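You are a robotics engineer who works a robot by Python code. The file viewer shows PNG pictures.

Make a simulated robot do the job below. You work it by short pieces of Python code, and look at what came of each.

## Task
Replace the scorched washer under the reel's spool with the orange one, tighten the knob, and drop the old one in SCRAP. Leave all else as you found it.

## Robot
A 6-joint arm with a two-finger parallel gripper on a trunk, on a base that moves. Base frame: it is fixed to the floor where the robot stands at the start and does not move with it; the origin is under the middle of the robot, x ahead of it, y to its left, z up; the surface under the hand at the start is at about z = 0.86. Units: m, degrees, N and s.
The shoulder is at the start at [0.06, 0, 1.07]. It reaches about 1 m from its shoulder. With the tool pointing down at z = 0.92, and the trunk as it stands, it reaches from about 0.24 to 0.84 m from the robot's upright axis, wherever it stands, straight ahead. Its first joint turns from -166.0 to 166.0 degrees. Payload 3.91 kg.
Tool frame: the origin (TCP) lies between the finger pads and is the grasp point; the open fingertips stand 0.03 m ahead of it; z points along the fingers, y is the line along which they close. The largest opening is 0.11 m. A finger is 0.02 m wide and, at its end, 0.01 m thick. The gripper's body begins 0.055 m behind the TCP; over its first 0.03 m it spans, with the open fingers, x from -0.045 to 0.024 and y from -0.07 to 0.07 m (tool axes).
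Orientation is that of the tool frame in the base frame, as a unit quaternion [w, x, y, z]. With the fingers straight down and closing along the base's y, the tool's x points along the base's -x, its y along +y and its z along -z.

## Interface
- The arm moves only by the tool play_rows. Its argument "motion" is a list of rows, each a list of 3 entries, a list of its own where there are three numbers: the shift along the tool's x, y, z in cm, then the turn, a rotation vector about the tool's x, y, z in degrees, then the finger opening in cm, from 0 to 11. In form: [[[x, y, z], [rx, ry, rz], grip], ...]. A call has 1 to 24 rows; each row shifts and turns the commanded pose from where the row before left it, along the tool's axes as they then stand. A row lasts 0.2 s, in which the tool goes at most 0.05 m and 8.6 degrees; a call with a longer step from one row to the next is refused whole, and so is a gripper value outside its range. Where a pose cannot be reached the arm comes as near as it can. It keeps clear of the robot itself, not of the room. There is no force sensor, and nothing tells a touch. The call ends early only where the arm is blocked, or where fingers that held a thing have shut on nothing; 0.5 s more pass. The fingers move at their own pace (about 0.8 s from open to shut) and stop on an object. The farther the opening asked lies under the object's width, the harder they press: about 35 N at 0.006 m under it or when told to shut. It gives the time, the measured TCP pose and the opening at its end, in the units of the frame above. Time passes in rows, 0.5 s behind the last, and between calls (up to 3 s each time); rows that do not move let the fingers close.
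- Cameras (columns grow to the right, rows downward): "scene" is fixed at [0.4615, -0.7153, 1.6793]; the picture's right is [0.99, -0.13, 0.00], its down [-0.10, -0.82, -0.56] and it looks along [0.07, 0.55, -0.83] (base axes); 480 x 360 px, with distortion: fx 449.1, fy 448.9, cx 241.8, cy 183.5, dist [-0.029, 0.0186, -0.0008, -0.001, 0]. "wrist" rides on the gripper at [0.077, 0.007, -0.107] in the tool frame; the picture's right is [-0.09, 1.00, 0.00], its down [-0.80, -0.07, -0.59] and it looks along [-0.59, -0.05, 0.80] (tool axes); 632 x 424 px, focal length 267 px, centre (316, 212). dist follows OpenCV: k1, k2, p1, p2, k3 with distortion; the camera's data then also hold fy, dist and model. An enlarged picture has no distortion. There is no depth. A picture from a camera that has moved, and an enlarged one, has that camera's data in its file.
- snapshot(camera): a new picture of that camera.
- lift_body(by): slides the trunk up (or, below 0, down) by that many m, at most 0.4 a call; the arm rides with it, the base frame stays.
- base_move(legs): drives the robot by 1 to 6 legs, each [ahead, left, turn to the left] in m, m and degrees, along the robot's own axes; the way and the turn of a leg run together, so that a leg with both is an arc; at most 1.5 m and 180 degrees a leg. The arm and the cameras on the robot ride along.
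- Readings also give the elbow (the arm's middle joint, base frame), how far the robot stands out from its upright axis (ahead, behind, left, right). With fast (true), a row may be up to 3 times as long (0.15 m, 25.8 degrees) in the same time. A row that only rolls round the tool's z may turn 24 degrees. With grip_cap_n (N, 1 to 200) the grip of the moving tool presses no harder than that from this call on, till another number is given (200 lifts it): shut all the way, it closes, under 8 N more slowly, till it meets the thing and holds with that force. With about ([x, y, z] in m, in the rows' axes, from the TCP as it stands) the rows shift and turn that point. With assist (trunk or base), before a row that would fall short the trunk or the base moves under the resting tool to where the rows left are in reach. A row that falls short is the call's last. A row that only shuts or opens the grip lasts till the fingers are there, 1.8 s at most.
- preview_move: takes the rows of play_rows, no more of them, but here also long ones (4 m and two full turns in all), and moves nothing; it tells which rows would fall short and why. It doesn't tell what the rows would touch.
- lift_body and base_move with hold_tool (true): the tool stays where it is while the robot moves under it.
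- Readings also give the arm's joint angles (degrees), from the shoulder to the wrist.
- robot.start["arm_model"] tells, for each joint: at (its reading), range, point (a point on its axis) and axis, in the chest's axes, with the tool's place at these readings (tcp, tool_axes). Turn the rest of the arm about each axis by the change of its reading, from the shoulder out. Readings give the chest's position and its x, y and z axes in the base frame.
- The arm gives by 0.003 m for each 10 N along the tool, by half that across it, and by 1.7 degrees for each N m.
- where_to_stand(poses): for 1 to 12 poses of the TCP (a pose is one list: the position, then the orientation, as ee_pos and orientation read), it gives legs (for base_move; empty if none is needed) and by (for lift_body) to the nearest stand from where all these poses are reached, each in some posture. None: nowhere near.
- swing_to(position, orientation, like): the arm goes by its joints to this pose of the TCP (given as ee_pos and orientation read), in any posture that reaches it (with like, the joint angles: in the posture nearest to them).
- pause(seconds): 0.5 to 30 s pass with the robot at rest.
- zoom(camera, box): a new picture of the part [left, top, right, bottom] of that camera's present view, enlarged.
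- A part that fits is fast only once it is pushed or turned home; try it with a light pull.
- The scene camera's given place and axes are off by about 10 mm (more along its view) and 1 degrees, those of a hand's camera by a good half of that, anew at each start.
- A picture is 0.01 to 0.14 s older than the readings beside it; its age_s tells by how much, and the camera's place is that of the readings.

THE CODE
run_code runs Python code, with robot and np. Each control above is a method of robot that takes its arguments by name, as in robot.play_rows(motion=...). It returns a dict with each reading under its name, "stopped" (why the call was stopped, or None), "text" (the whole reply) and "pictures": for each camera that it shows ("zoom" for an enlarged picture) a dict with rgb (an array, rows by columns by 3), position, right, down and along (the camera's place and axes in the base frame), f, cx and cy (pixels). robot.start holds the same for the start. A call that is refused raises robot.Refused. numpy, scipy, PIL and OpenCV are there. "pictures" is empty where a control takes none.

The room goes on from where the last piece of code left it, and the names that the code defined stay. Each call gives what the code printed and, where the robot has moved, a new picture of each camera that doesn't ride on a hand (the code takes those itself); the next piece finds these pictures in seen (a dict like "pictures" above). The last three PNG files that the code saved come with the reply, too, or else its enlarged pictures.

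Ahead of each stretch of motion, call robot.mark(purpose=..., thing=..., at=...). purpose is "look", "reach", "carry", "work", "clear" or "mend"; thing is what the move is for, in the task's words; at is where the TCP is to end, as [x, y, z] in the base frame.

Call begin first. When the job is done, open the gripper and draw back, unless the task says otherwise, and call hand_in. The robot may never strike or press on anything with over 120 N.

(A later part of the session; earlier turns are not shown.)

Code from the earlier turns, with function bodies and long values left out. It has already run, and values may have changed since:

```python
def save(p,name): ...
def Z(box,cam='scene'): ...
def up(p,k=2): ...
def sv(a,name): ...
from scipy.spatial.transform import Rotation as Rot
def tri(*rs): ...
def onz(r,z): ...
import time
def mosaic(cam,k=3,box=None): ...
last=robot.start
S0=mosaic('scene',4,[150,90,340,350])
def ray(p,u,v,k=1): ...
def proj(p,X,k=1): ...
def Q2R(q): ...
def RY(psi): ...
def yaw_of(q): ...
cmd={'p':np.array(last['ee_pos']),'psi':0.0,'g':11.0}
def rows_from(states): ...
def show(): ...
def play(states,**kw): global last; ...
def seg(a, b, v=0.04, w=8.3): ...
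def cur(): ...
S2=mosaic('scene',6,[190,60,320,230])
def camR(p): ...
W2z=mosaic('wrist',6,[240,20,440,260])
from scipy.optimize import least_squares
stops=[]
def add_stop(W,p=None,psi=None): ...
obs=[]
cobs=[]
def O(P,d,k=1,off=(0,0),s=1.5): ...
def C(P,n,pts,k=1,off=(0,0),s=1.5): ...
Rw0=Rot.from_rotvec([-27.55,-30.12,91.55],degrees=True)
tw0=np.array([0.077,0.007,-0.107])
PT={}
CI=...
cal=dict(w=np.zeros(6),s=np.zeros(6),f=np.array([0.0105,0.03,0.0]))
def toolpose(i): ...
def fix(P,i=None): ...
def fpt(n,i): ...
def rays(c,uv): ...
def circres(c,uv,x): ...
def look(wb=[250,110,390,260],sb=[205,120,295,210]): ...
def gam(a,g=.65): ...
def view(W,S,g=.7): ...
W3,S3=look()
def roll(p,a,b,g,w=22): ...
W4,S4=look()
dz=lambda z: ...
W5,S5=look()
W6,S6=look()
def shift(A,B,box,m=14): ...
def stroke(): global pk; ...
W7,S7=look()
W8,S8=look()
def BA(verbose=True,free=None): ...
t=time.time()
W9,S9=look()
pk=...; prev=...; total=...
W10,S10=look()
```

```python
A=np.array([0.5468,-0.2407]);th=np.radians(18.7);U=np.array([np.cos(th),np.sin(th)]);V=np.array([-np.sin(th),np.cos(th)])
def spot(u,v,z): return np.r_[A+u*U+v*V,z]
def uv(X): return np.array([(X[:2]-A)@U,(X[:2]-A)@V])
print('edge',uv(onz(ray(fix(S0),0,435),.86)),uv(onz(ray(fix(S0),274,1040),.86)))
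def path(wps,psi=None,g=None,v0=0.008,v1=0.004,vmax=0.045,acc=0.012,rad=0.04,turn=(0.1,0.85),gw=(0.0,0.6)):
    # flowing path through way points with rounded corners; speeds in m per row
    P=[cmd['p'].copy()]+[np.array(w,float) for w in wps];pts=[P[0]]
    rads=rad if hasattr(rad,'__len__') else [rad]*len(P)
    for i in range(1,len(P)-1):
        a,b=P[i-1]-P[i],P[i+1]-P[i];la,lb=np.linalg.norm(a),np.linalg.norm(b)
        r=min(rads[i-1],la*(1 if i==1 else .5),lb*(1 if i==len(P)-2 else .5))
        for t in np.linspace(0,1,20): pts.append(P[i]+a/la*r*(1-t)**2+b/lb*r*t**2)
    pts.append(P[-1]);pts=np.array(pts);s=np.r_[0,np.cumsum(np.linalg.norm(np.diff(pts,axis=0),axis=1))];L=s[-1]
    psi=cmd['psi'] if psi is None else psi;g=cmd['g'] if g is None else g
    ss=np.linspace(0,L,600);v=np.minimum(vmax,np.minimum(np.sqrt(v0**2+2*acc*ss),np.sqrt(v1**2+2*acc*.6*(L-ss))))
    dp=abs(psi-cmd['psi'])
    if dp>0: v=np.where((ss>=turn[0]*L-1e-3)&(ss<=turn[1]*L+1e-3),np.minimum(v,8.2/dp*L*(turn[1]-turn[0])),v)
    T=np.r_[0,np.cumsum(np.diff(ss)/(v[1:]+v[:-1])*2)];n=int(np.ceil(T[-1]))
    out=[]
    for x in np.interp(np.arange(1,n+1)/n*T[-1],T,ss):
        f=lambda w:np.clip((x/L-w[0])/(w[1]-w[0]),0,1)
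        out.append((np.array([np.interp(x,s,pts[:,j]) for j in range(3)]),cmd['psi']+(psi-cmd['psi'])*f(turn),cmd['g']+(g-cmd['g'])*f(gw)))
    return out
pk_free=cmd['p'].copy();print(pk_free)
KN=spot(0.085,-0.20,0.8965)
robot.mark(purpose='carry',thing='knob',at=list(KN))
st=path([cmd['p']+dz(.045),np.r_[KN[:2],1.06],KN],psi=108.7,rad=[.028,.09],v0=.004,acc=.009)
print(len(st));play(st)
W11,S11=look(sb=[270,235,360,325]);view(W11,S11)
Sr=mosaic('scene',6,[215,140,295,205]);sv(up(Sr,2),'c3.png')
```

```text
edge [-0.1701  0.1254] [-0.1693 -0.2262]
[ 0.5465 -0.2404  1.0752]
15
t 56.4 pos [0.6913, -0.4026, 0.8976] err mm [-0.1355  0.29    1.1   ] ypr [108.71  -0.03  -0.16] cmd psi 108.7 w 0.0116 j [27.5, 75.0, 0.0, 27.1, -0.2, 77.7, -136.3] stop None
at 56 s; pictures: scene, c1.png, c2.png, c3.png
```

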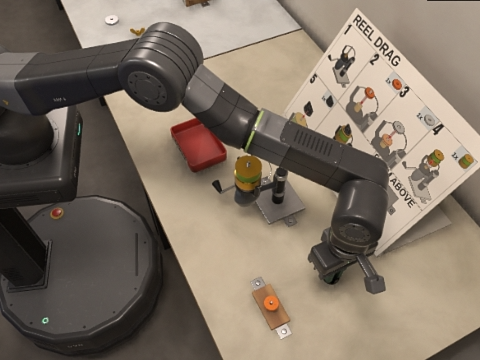

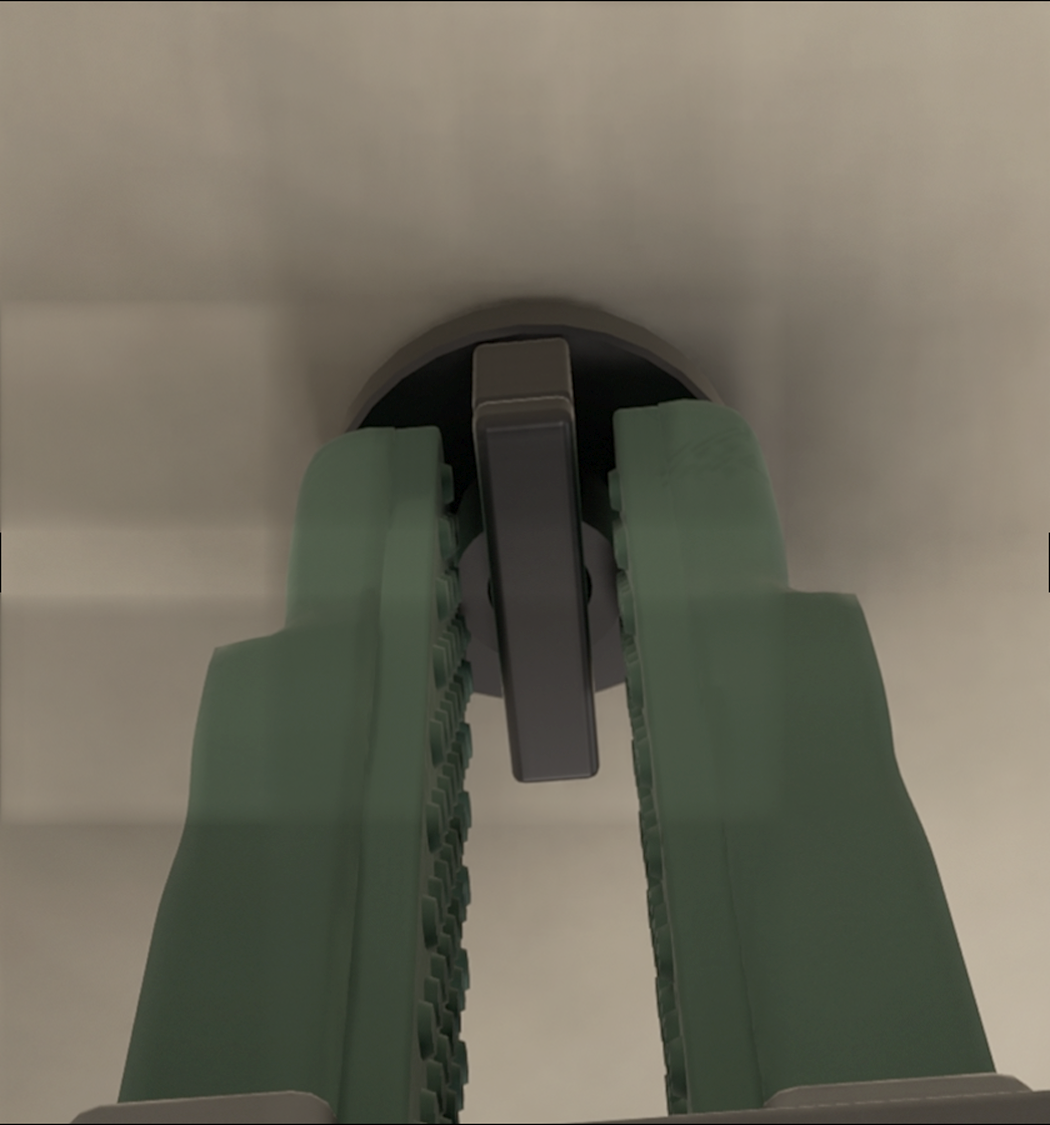

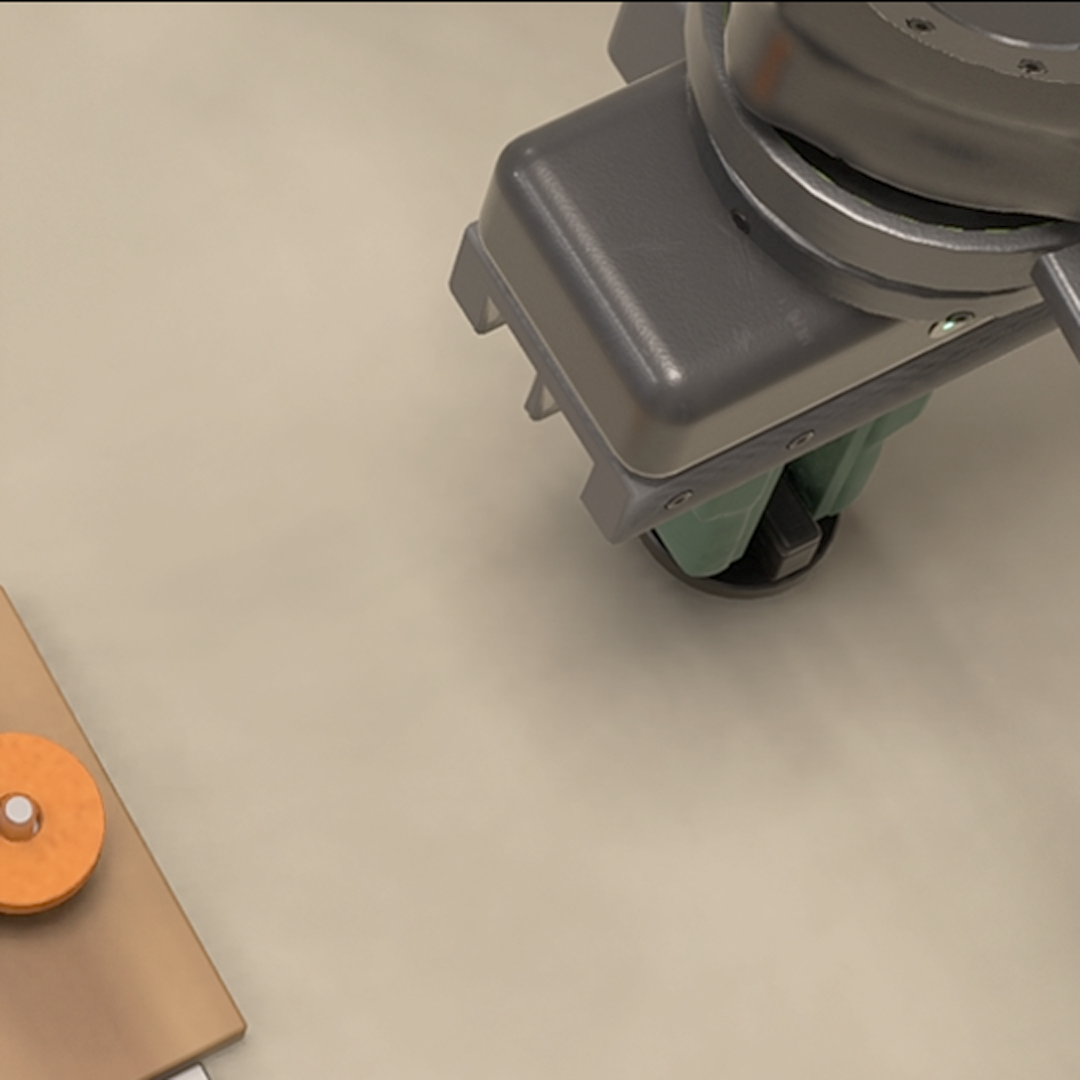

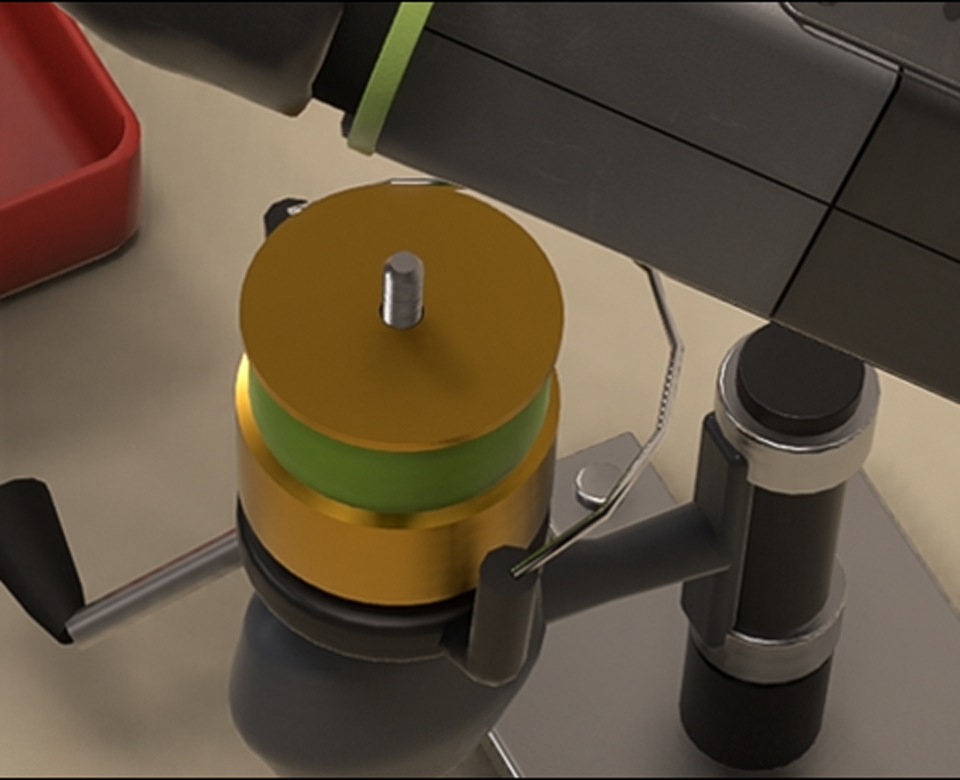

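```python
print(last['elbow'])
Sr['stop']=11
def fitc(items,x0,fixed=()):
    x0=np.array(x0,float);fr=[i for i in range(4) if i not in fixed]
    cs=[(fix(P) if 'cam' in P else P,np.array(pts,float)/k) for P,pts,k in items]
    def f(y):
        x=x0.copy();x[fr]=y;return np.concatenate([circres(c,p,x) for c,p in cs])
    so=least_squares(f,x0[fr],x_scale=.001,loss='soft_l1');x=x0.copy();x[fr]=so.x
    return x,round(float(np.sqrt(np.mean(so.fun**2))),2)
print('skirt top',fitc([(W3,[(520,101),(250,345),(803,335)],1.25),(W4,[(540,90)],1.25),(Sr,[(400,527),(236,392),(559,405)],2)],[*A,1.01,.025],(0,1)))
print('skirt bot',fitc([(W3,[(520,29)],1.25),(W4,[(540,20)],1.25),(Sr,[(400,605)],2)],[*A,.99,.0250],(0,1,3)))
print('green bot',fitc([(W3,[(520,132)],1.25),(Sr,[(400,512),(251,385),(550,398)],2)],[*A,1.01,.023],(0,1)))
print('rotor',fitc([(Sr,[(400,662),(240,540)],2)],[*A,.98,.025],(0,1)))
print('tip',tri(ray(fix(Sr),404,264,2),(np.r_[A,0],np.array([0,0,1.]))))
O(S11,{'T0':(679,500),'T1':(801,440)},k=2,s=1)
O(S10,{'T0':(540,376),'T1':(611,267),'T3':(457,33)},k=2,s=1)
C(W10,'spooltop',[(535,164),(242,428),(827,420)],k=1.25,s=2)
O(W10,{'b4':(81,126),'b3':(53,287),'b2':(96,441),'b1':(202,565)},k=1.25,s=2.5)
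BA()
```

```text
[0.4181, -0.1888, 1.2283]
skirt top (array([ 0.5468, -0.2407,  1.0101,  0.0248]), 1.5)
skirt bot (array([ 0.5468, -0.2407,  0.99  ,  0.025 ]), 0.84)
green bot (array([ 0.5468, -0.2407,  1.0127,  0.023 ]), 0.69)
rotor (array([ 0.5468, -0.2407,  0.9732,  0.0244]), 0.0)
tip (array([ 0.5467, -0.2407,  1.0446]), [0.0001, 0.0001])
res scene 5 T0 [1.4615 0.2763]
cost 66.50191145176953 587 183
{'w': array([-0.0007, -0.003 ,  0.0001, -0.0023,  0.0086,  0.0084]), 's': array([-0.0005,  0.0044,  0.0065, -0.0009, -0.0153, -0.0082]), 'f': array([0.0093, 0.03  , 0.0007]), 'o': array([-0.0002,  0.0001,  0.0002])}
0 [0.4865 0.1377 1.1838] [-0.1  0.4  0.5] [-0.05 -0.01  0.01]
1 [ 0.5183 -0.08    1.1662] [-1.7  0.   1.2] [0.03 0.13 0.06]
2 [ 0.5418 -0.2355  1.1056] [-1.2 -0.5  0.6] [ 0.28 -0.1   0.15]
3 [ 0.5473 -0.2395  1.0691] [-0.7  0.6  0.8] [-0.03  0.23 -0.07]
4 [ 0.5469 -0.2407  1.07  ] [-0.8  0.3  2. ] [-0.09 -0.19 -0.07]
5 [ 0.5466 -0.2405  1.0704] [-1.1  0.6 -0.6] [ 0.22  0.2  -0.06]
6 [ 0.5474 -0.241   1.0712] [-0.3  0.1 -0.5] [ 0.02 -0.09 -0.13]
7 [ 0.5474 -0.241   1.0711] [-0.  -0.  -1.6] [0.19 0.1  0.06]
8 [ 0.5479 -0.2412  1.0722] [ 0.8 -0.3 -1.3] [-0.17  0.07  0.16]
9 [ 0.5478 -0.2401  1.0724] [ 1.1  0.4 -1.6] [-0.16 -0.01 -0.  ]
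10 [ 0.5473 -0.2411  1.0767] [ 0.8 -0.8  1.5] [ 0.17 -0.32  0.13]
11 [ 0.6918 -0.4025  0.8978] [0.4 0.4 1.3] [-0.07  0.04  0.1 ]
disc [ 0.5468 -0.2405  1.037   0.0168]
orange [ 0.564  -0.4453  0.8824  0.0135]
spooltop [ 0.5469 -0.2405  1.0322  0.0244]
at 56 s; pictures: none, as the robot has not moved
```

```python
A=CI['spooltop'][:2].copy()
robot.mark(purpose='clear',thing='knob',at=list(KN+dz(.04)))
play([(KN-dz(.0005),108.7,0),(KN-dz(.0005),108.7,2.8)])
KN=cmd['p'].copy()
robot.mark(purpose='reach',thing='spool',at=[*A,1.034])
st=path([np.r_[KN[:2],1.09],np.r_[A,1.125],np.r_[A,1.054]],g=5.7,rad=[.09,.04],gw=(.1,.6))
print(len(st));play(st)
W12,S12=look(wb=[240,90,410,260]);view(W12,S12)
```

```text
t 57.3 pos [0.6924, -0.4024, 0.8966] err mm [0.9645 0.49   0.6   ] ypr [108.71   0.23  -0.12] cmd psi 108.7 w 0.0279 j [27.5, 75.1, 0.0, 27.2, -0.1, 77.7, -136.3] stop None
14
t 60.5 pos [0.5465, -0.2396, 1.054] err mm [-0.3566  0.9304  0.    ] ypr [108.8    0.12   0.23] cmd psi 108.7 w 0.0576 j [19.4, 37.6, 0.0, 74.4, 0.2, 68.1, -128.2] stop None
at 61 s; pictures: scene, c1.png, c2.png
```

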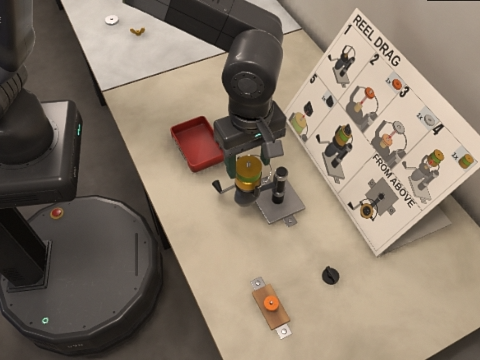

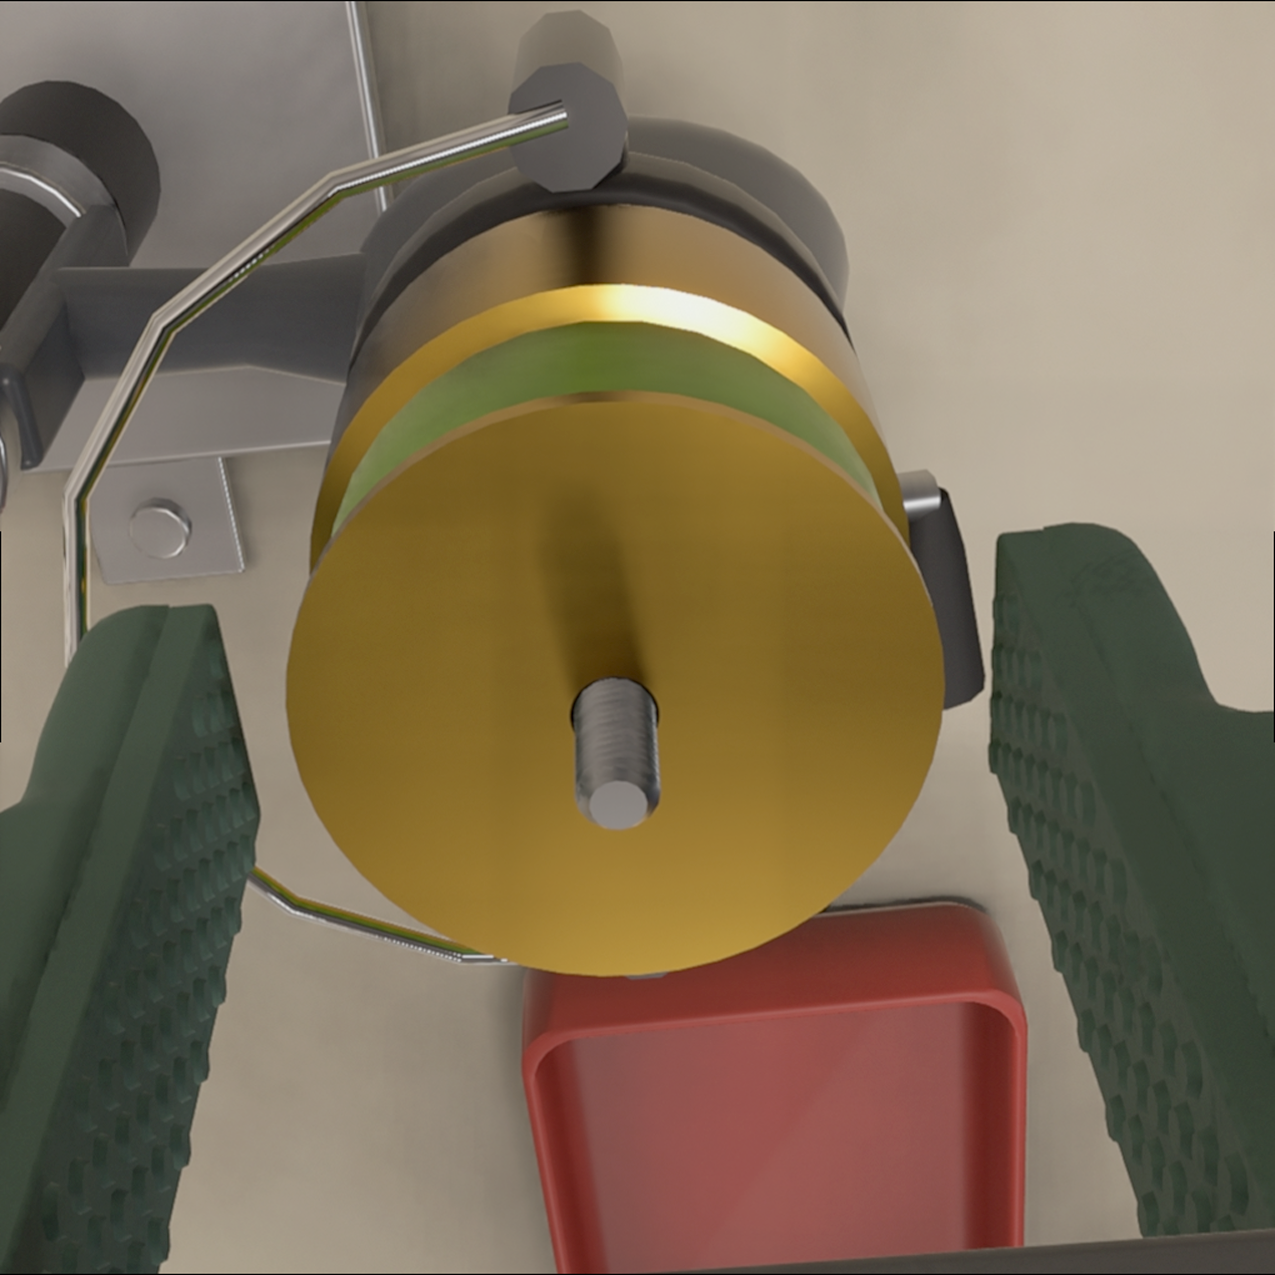

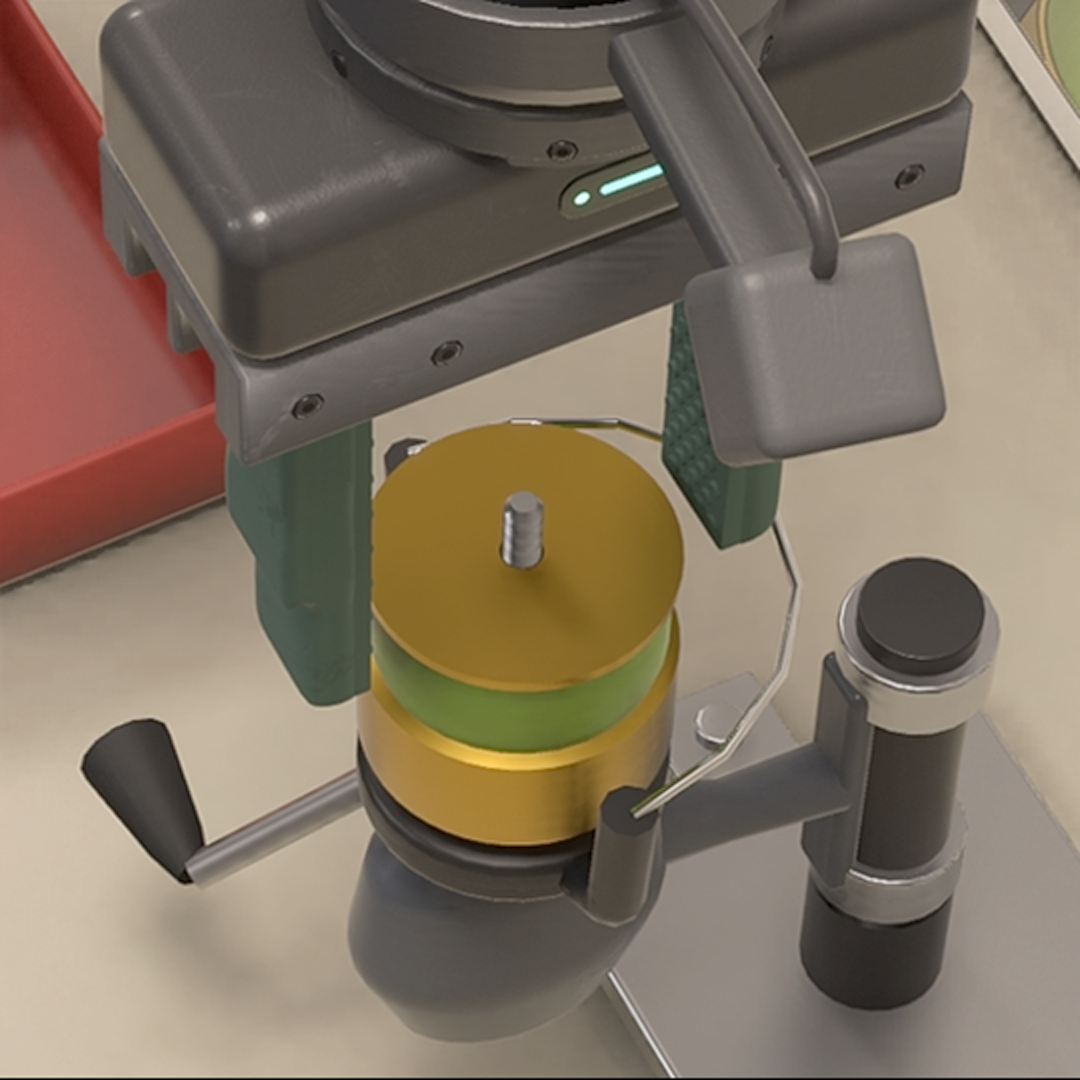

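```python
stops[12]['w']=.0572
O(W12,{'F+-':(214,604),'F++':(999,534),'b8':(565,112),'b7':(333,184),'b6':(160,325),'b5':(76,498),'b2':(292,906),'b1':(463,959),'sA':(157,533),'tip':(618,805)},k=1.25,s=2.5)
C(W12,'spooltop',[(610,402),(287,695),(944,680),(615,976),(380,482),(830,465),(400,917),(840,897)],k=1.25,s=2.5)
O(S12,{'T0':(308,406),'T1':(446,352),'T2':(910,177),'T3':(340,65),'T4':(562,150),'tip':(524,503),'F+-':(722,549),'F--':(664,458),'F++':(368,690),'b8':(636,813),'b6':(783,673)},k=2,s=1)
BA(False)
p,R=toolpose(12);print(p,stops[12]['d'],R.inv().apply(CI['spooltop'][:3]-p),R.inv().apply(PT['tip']-p),PT['tip'],CI['spooltop'])
def toolcam(P):
    M=(Rot.from_rotvec(cal['w'][3:])*Rw0).as_matrix()
    return dict(position=tw0+cal['w'][:3],right=M[:,0],down=M[:,1],along=M[:,2],f=P['f'],cx=P['cx'],cy=P['cy'],rgb=P['rgb'])
for q in ((893,577),(968,587),(855,440),(1049,805)):
    o,d=ray(toolcam(W3),*q,1.25);print(o+d*(0.009-o[0])/d[0]-[0,.013,0])
for n in ('b3','b4','b5'): print(R.inv().apply(PT[n]-p))
```

```text
res scene 4 T2 [15.6367  0.7525]
res scene 5 T2 [-1.5869 -1.3676]
res scene 12 T2 [21.0321 47.3166]
res scene 12 F-- [-0.7848  2.5919]
res scene 12 F++ [2.0472 0.1113]
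res scene 12 b6 [-0.35    4.5161]
cres wrist 12 spooltop [-1.2 -0.1 -1.2  1.9  5.1  0.9  8.   1.6]
[ 0.5468 -0.2395  1.0546] [-0.      0.0011  0.0006  0.0037  0.0009  0.0026] [0.0011 0.0003 0.0224] [0.0006 0.0001 0.0109] [ 0.5469 -0.24    1.0437] [ 0.5469 -0.2405  1.0322  0.0244]
[0.009  0.0101 0.0035]
[0.009  0.0145 0.0016]
[0.009  0.0105 0.0227]
[ 0.009   0.0144 -0.0212]
[-0.0133 -0.0402  0.0381]
[ 0.0011 -0.0436  0.0377]
[ 0.0156 -0.0403  0.0377]
at 61 s; pictures: none, as the robot has not moved
```

```python
obs[:]=[o for o in obs if not(o[0] is S12 and o[1] in('T2','b6')) and o[1]!='b6']
ps=cmd['p']+RY(108.7).apply([0.0008,0.0002,0.0195])
p0=cmd['p'].copy()
play([(np.r_[ps[:2],1.052],108.7,5.4),(np.r_[ps[:2],1.050],108.7,5.4),(np.r_[ps[:2],1.045],108.7,5.4),(np.r_[ps[:2],1.039],108.7,5.4),(ps,108.7,5.4),(ps,108.7,5.4),(ps,108.7,0)])
W13,S13=look(wb=[240,90,410,260]);view(W13,S13)
```

```text
t 62.7 pos [0.5477, -0.2421, 1.0363] err mm [ 0.7764 -0.7477  1.8   ] ypr [108.8    0.28   0.2 ] cmd psi 108.7 w 0.0473 j [19.5, 39.0, 0.0, 75.4, 0.1, 65.8, -128.3] stop None
at 63 s; pictures: scene, c1.png, c2.png
```

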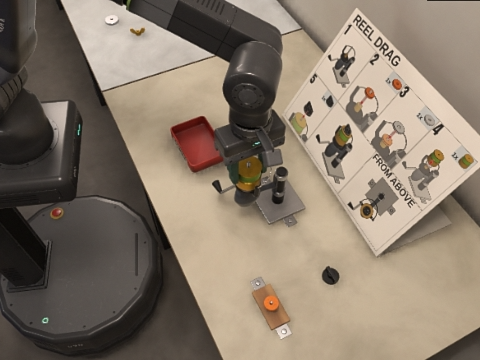

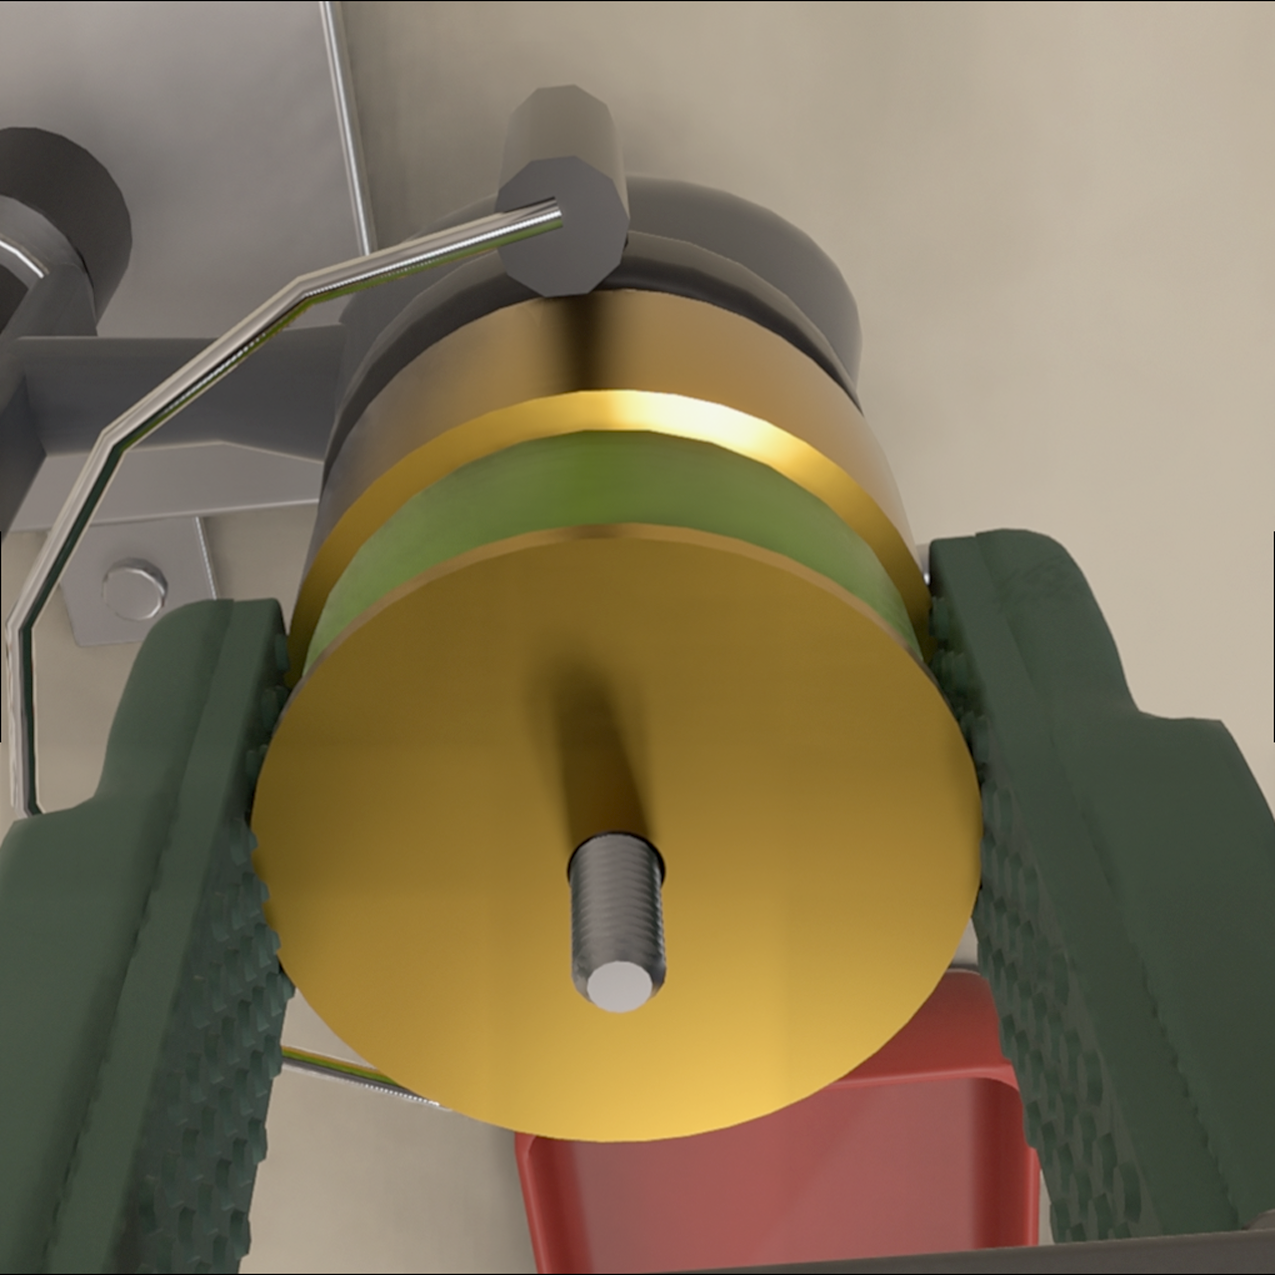

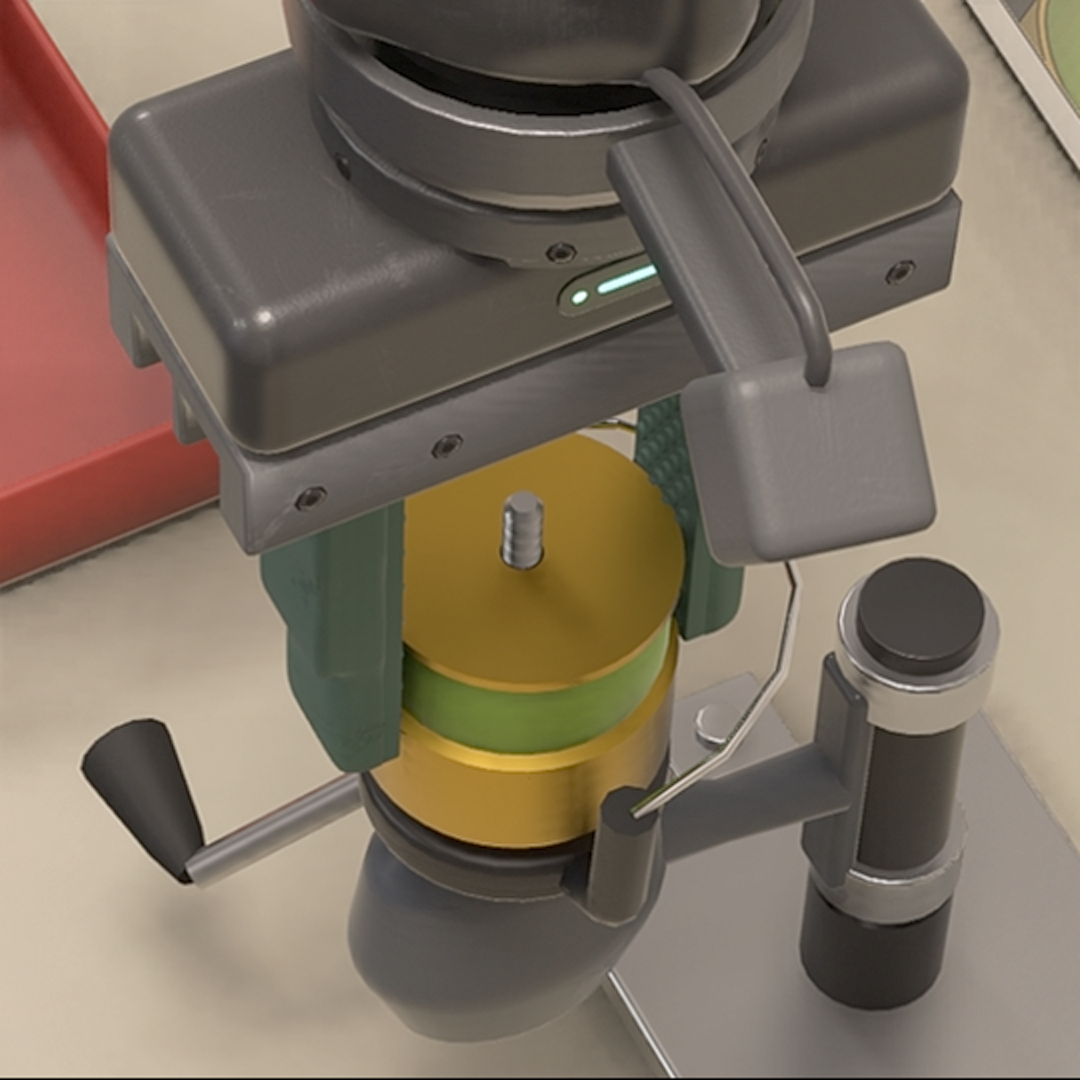

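```python
SP=spot(0.05,-0.125,0.9043)
robot.mark(purpose='carry',thing='spool',at=list(SP))
play(path([ps+dz(.066)],v0=.003,v1=.008,vmax=.012,acc=.004))
W14,S14=look(wb=[240,60,410,260]);view(W14,S14)
```

```text
t 65.2 pos [0.5471, -0.2429, 1.1001] err mm [ 0.1764 -1.5477 -0.4   ] ypr [108.8    0.28   0.2 ] cmd psi 108.7 w 0.0473 j [19.5, 34.9, 0.0, 70.6, 0.0, 74.7, -128.3] stop None
at 65 s; pictures: scene, c1.png, c2.png
```

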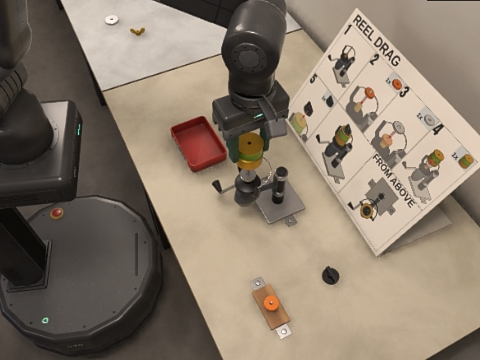

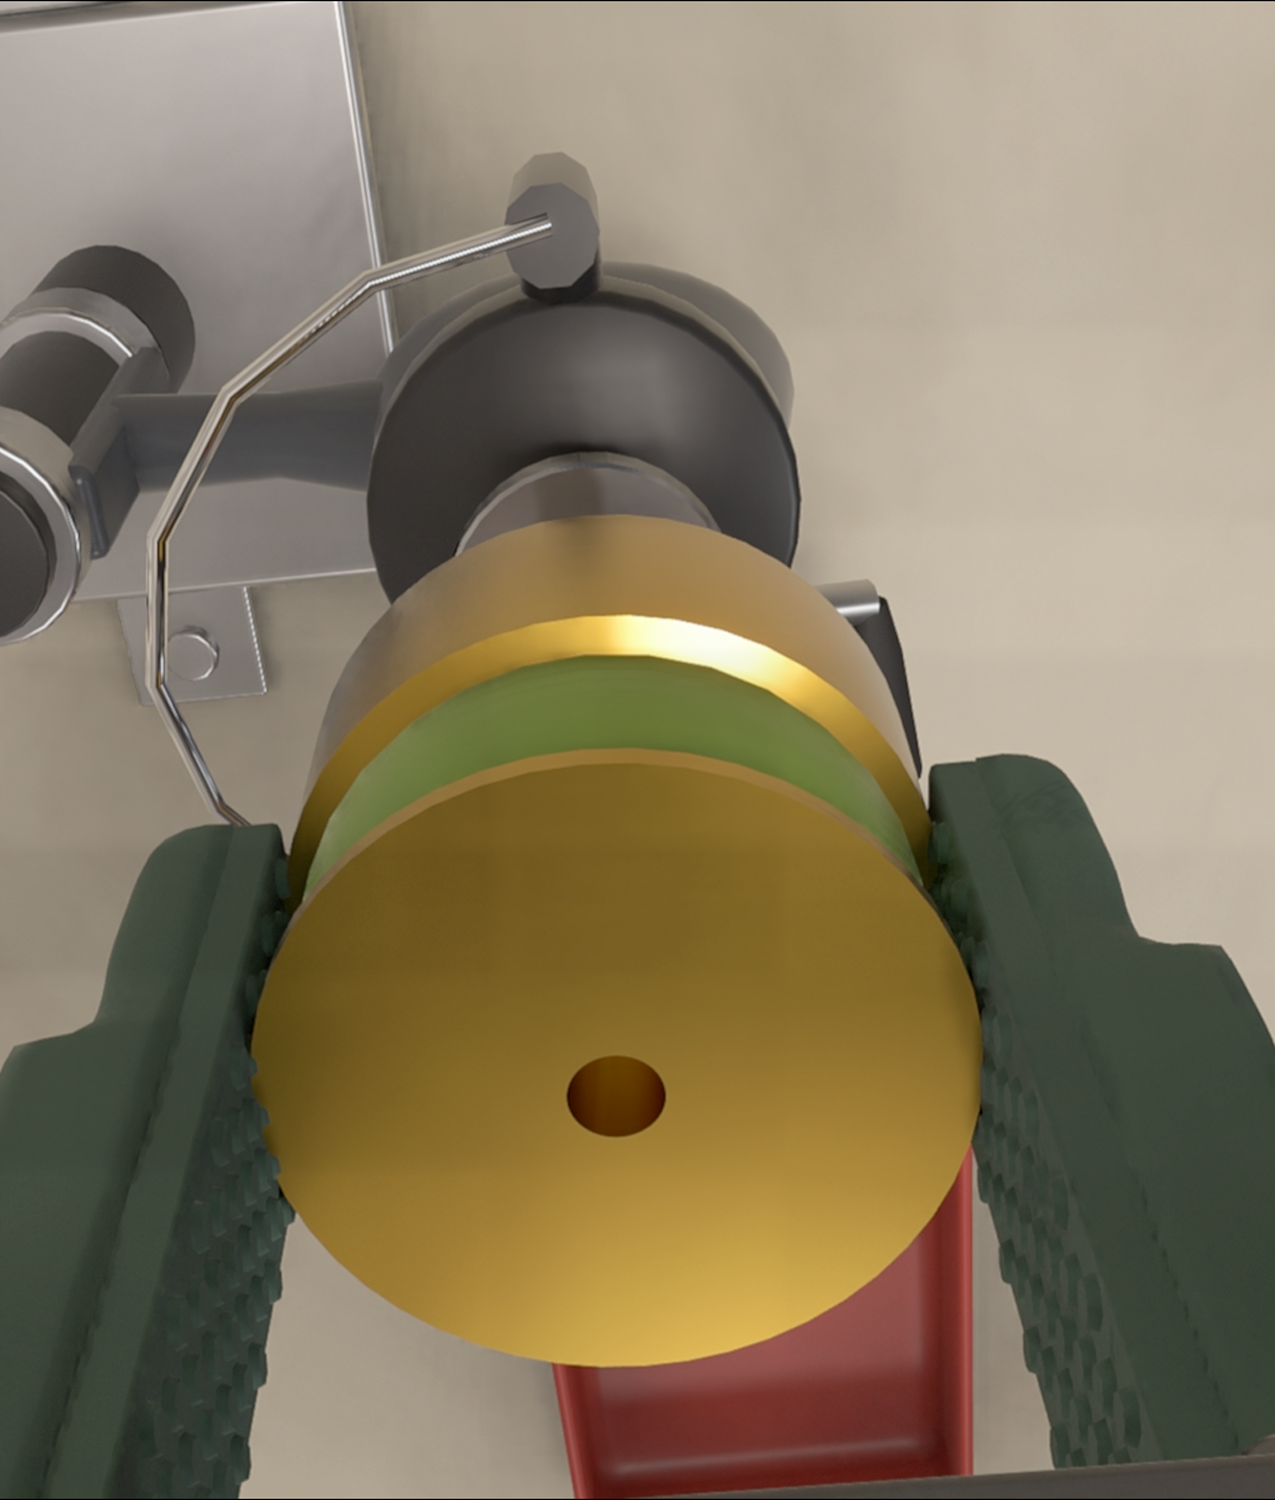

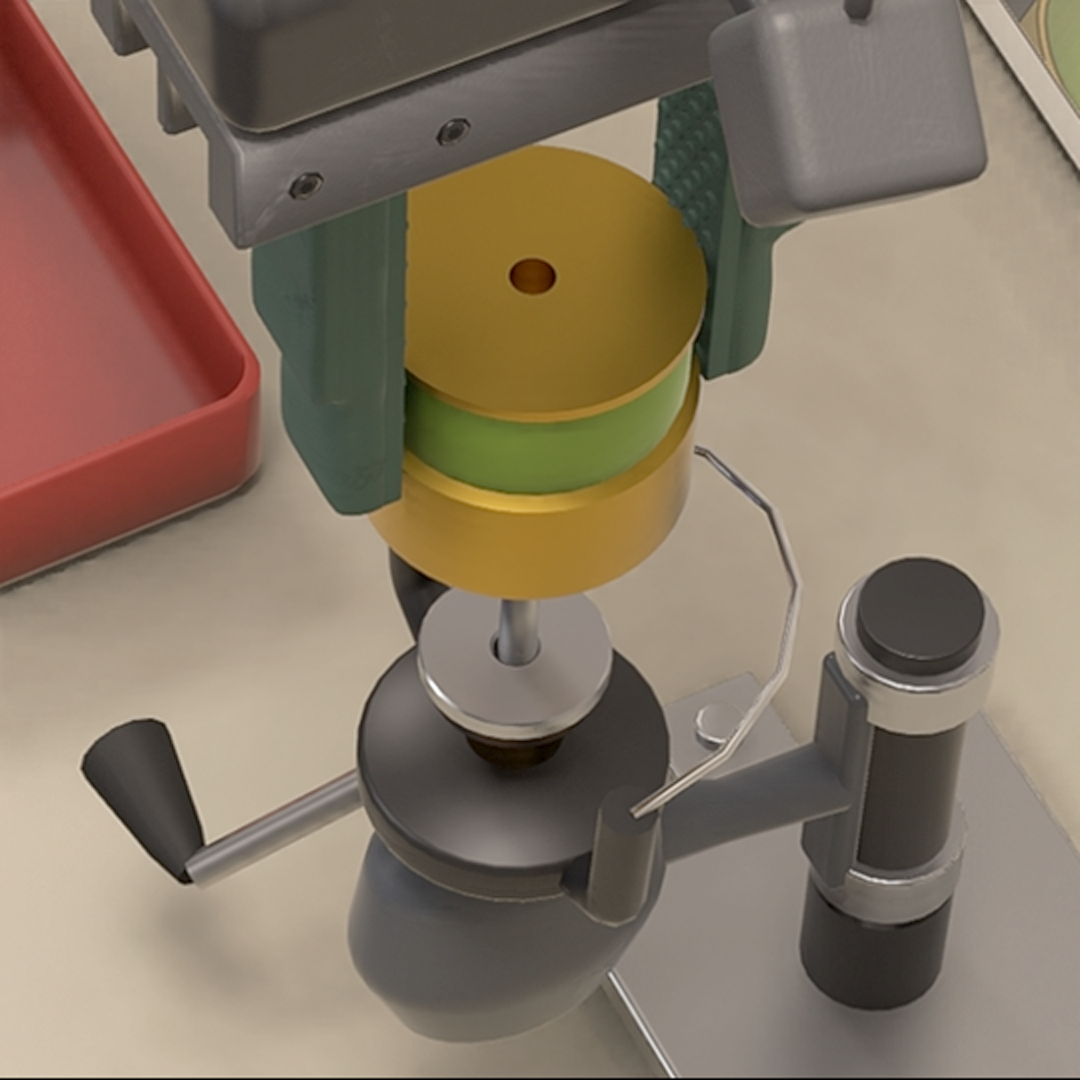

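```python
st=path([np.r_[SP[:2],1.11],SP],rad=[.07],v0=.006,acc=.010)
play(st)
W15,S15=look(wb=[240,90,410,260],sb=[255,200,345,290]);view(W15,S15)
Sr2=mosaic('scene',6,[215,140,295,205]);Sr2['stop']=15;sv(gam(up(Sr2,2.5)),'c3.png')
```

```text
t 67.9 pos [0.6344, -0.3437, 0.9061] err mm [ 0.1063 -0.799   1.8   ] ypr [108.8    0.09   0.07] cmd psi 108.7 w 0.0473 j [25.3, 62.8, 0.0, 52.4, 0.0, 64.8, -134.1] stop None
at 68 s; pictures: scene, c1.png, c2.png, c3.png
```

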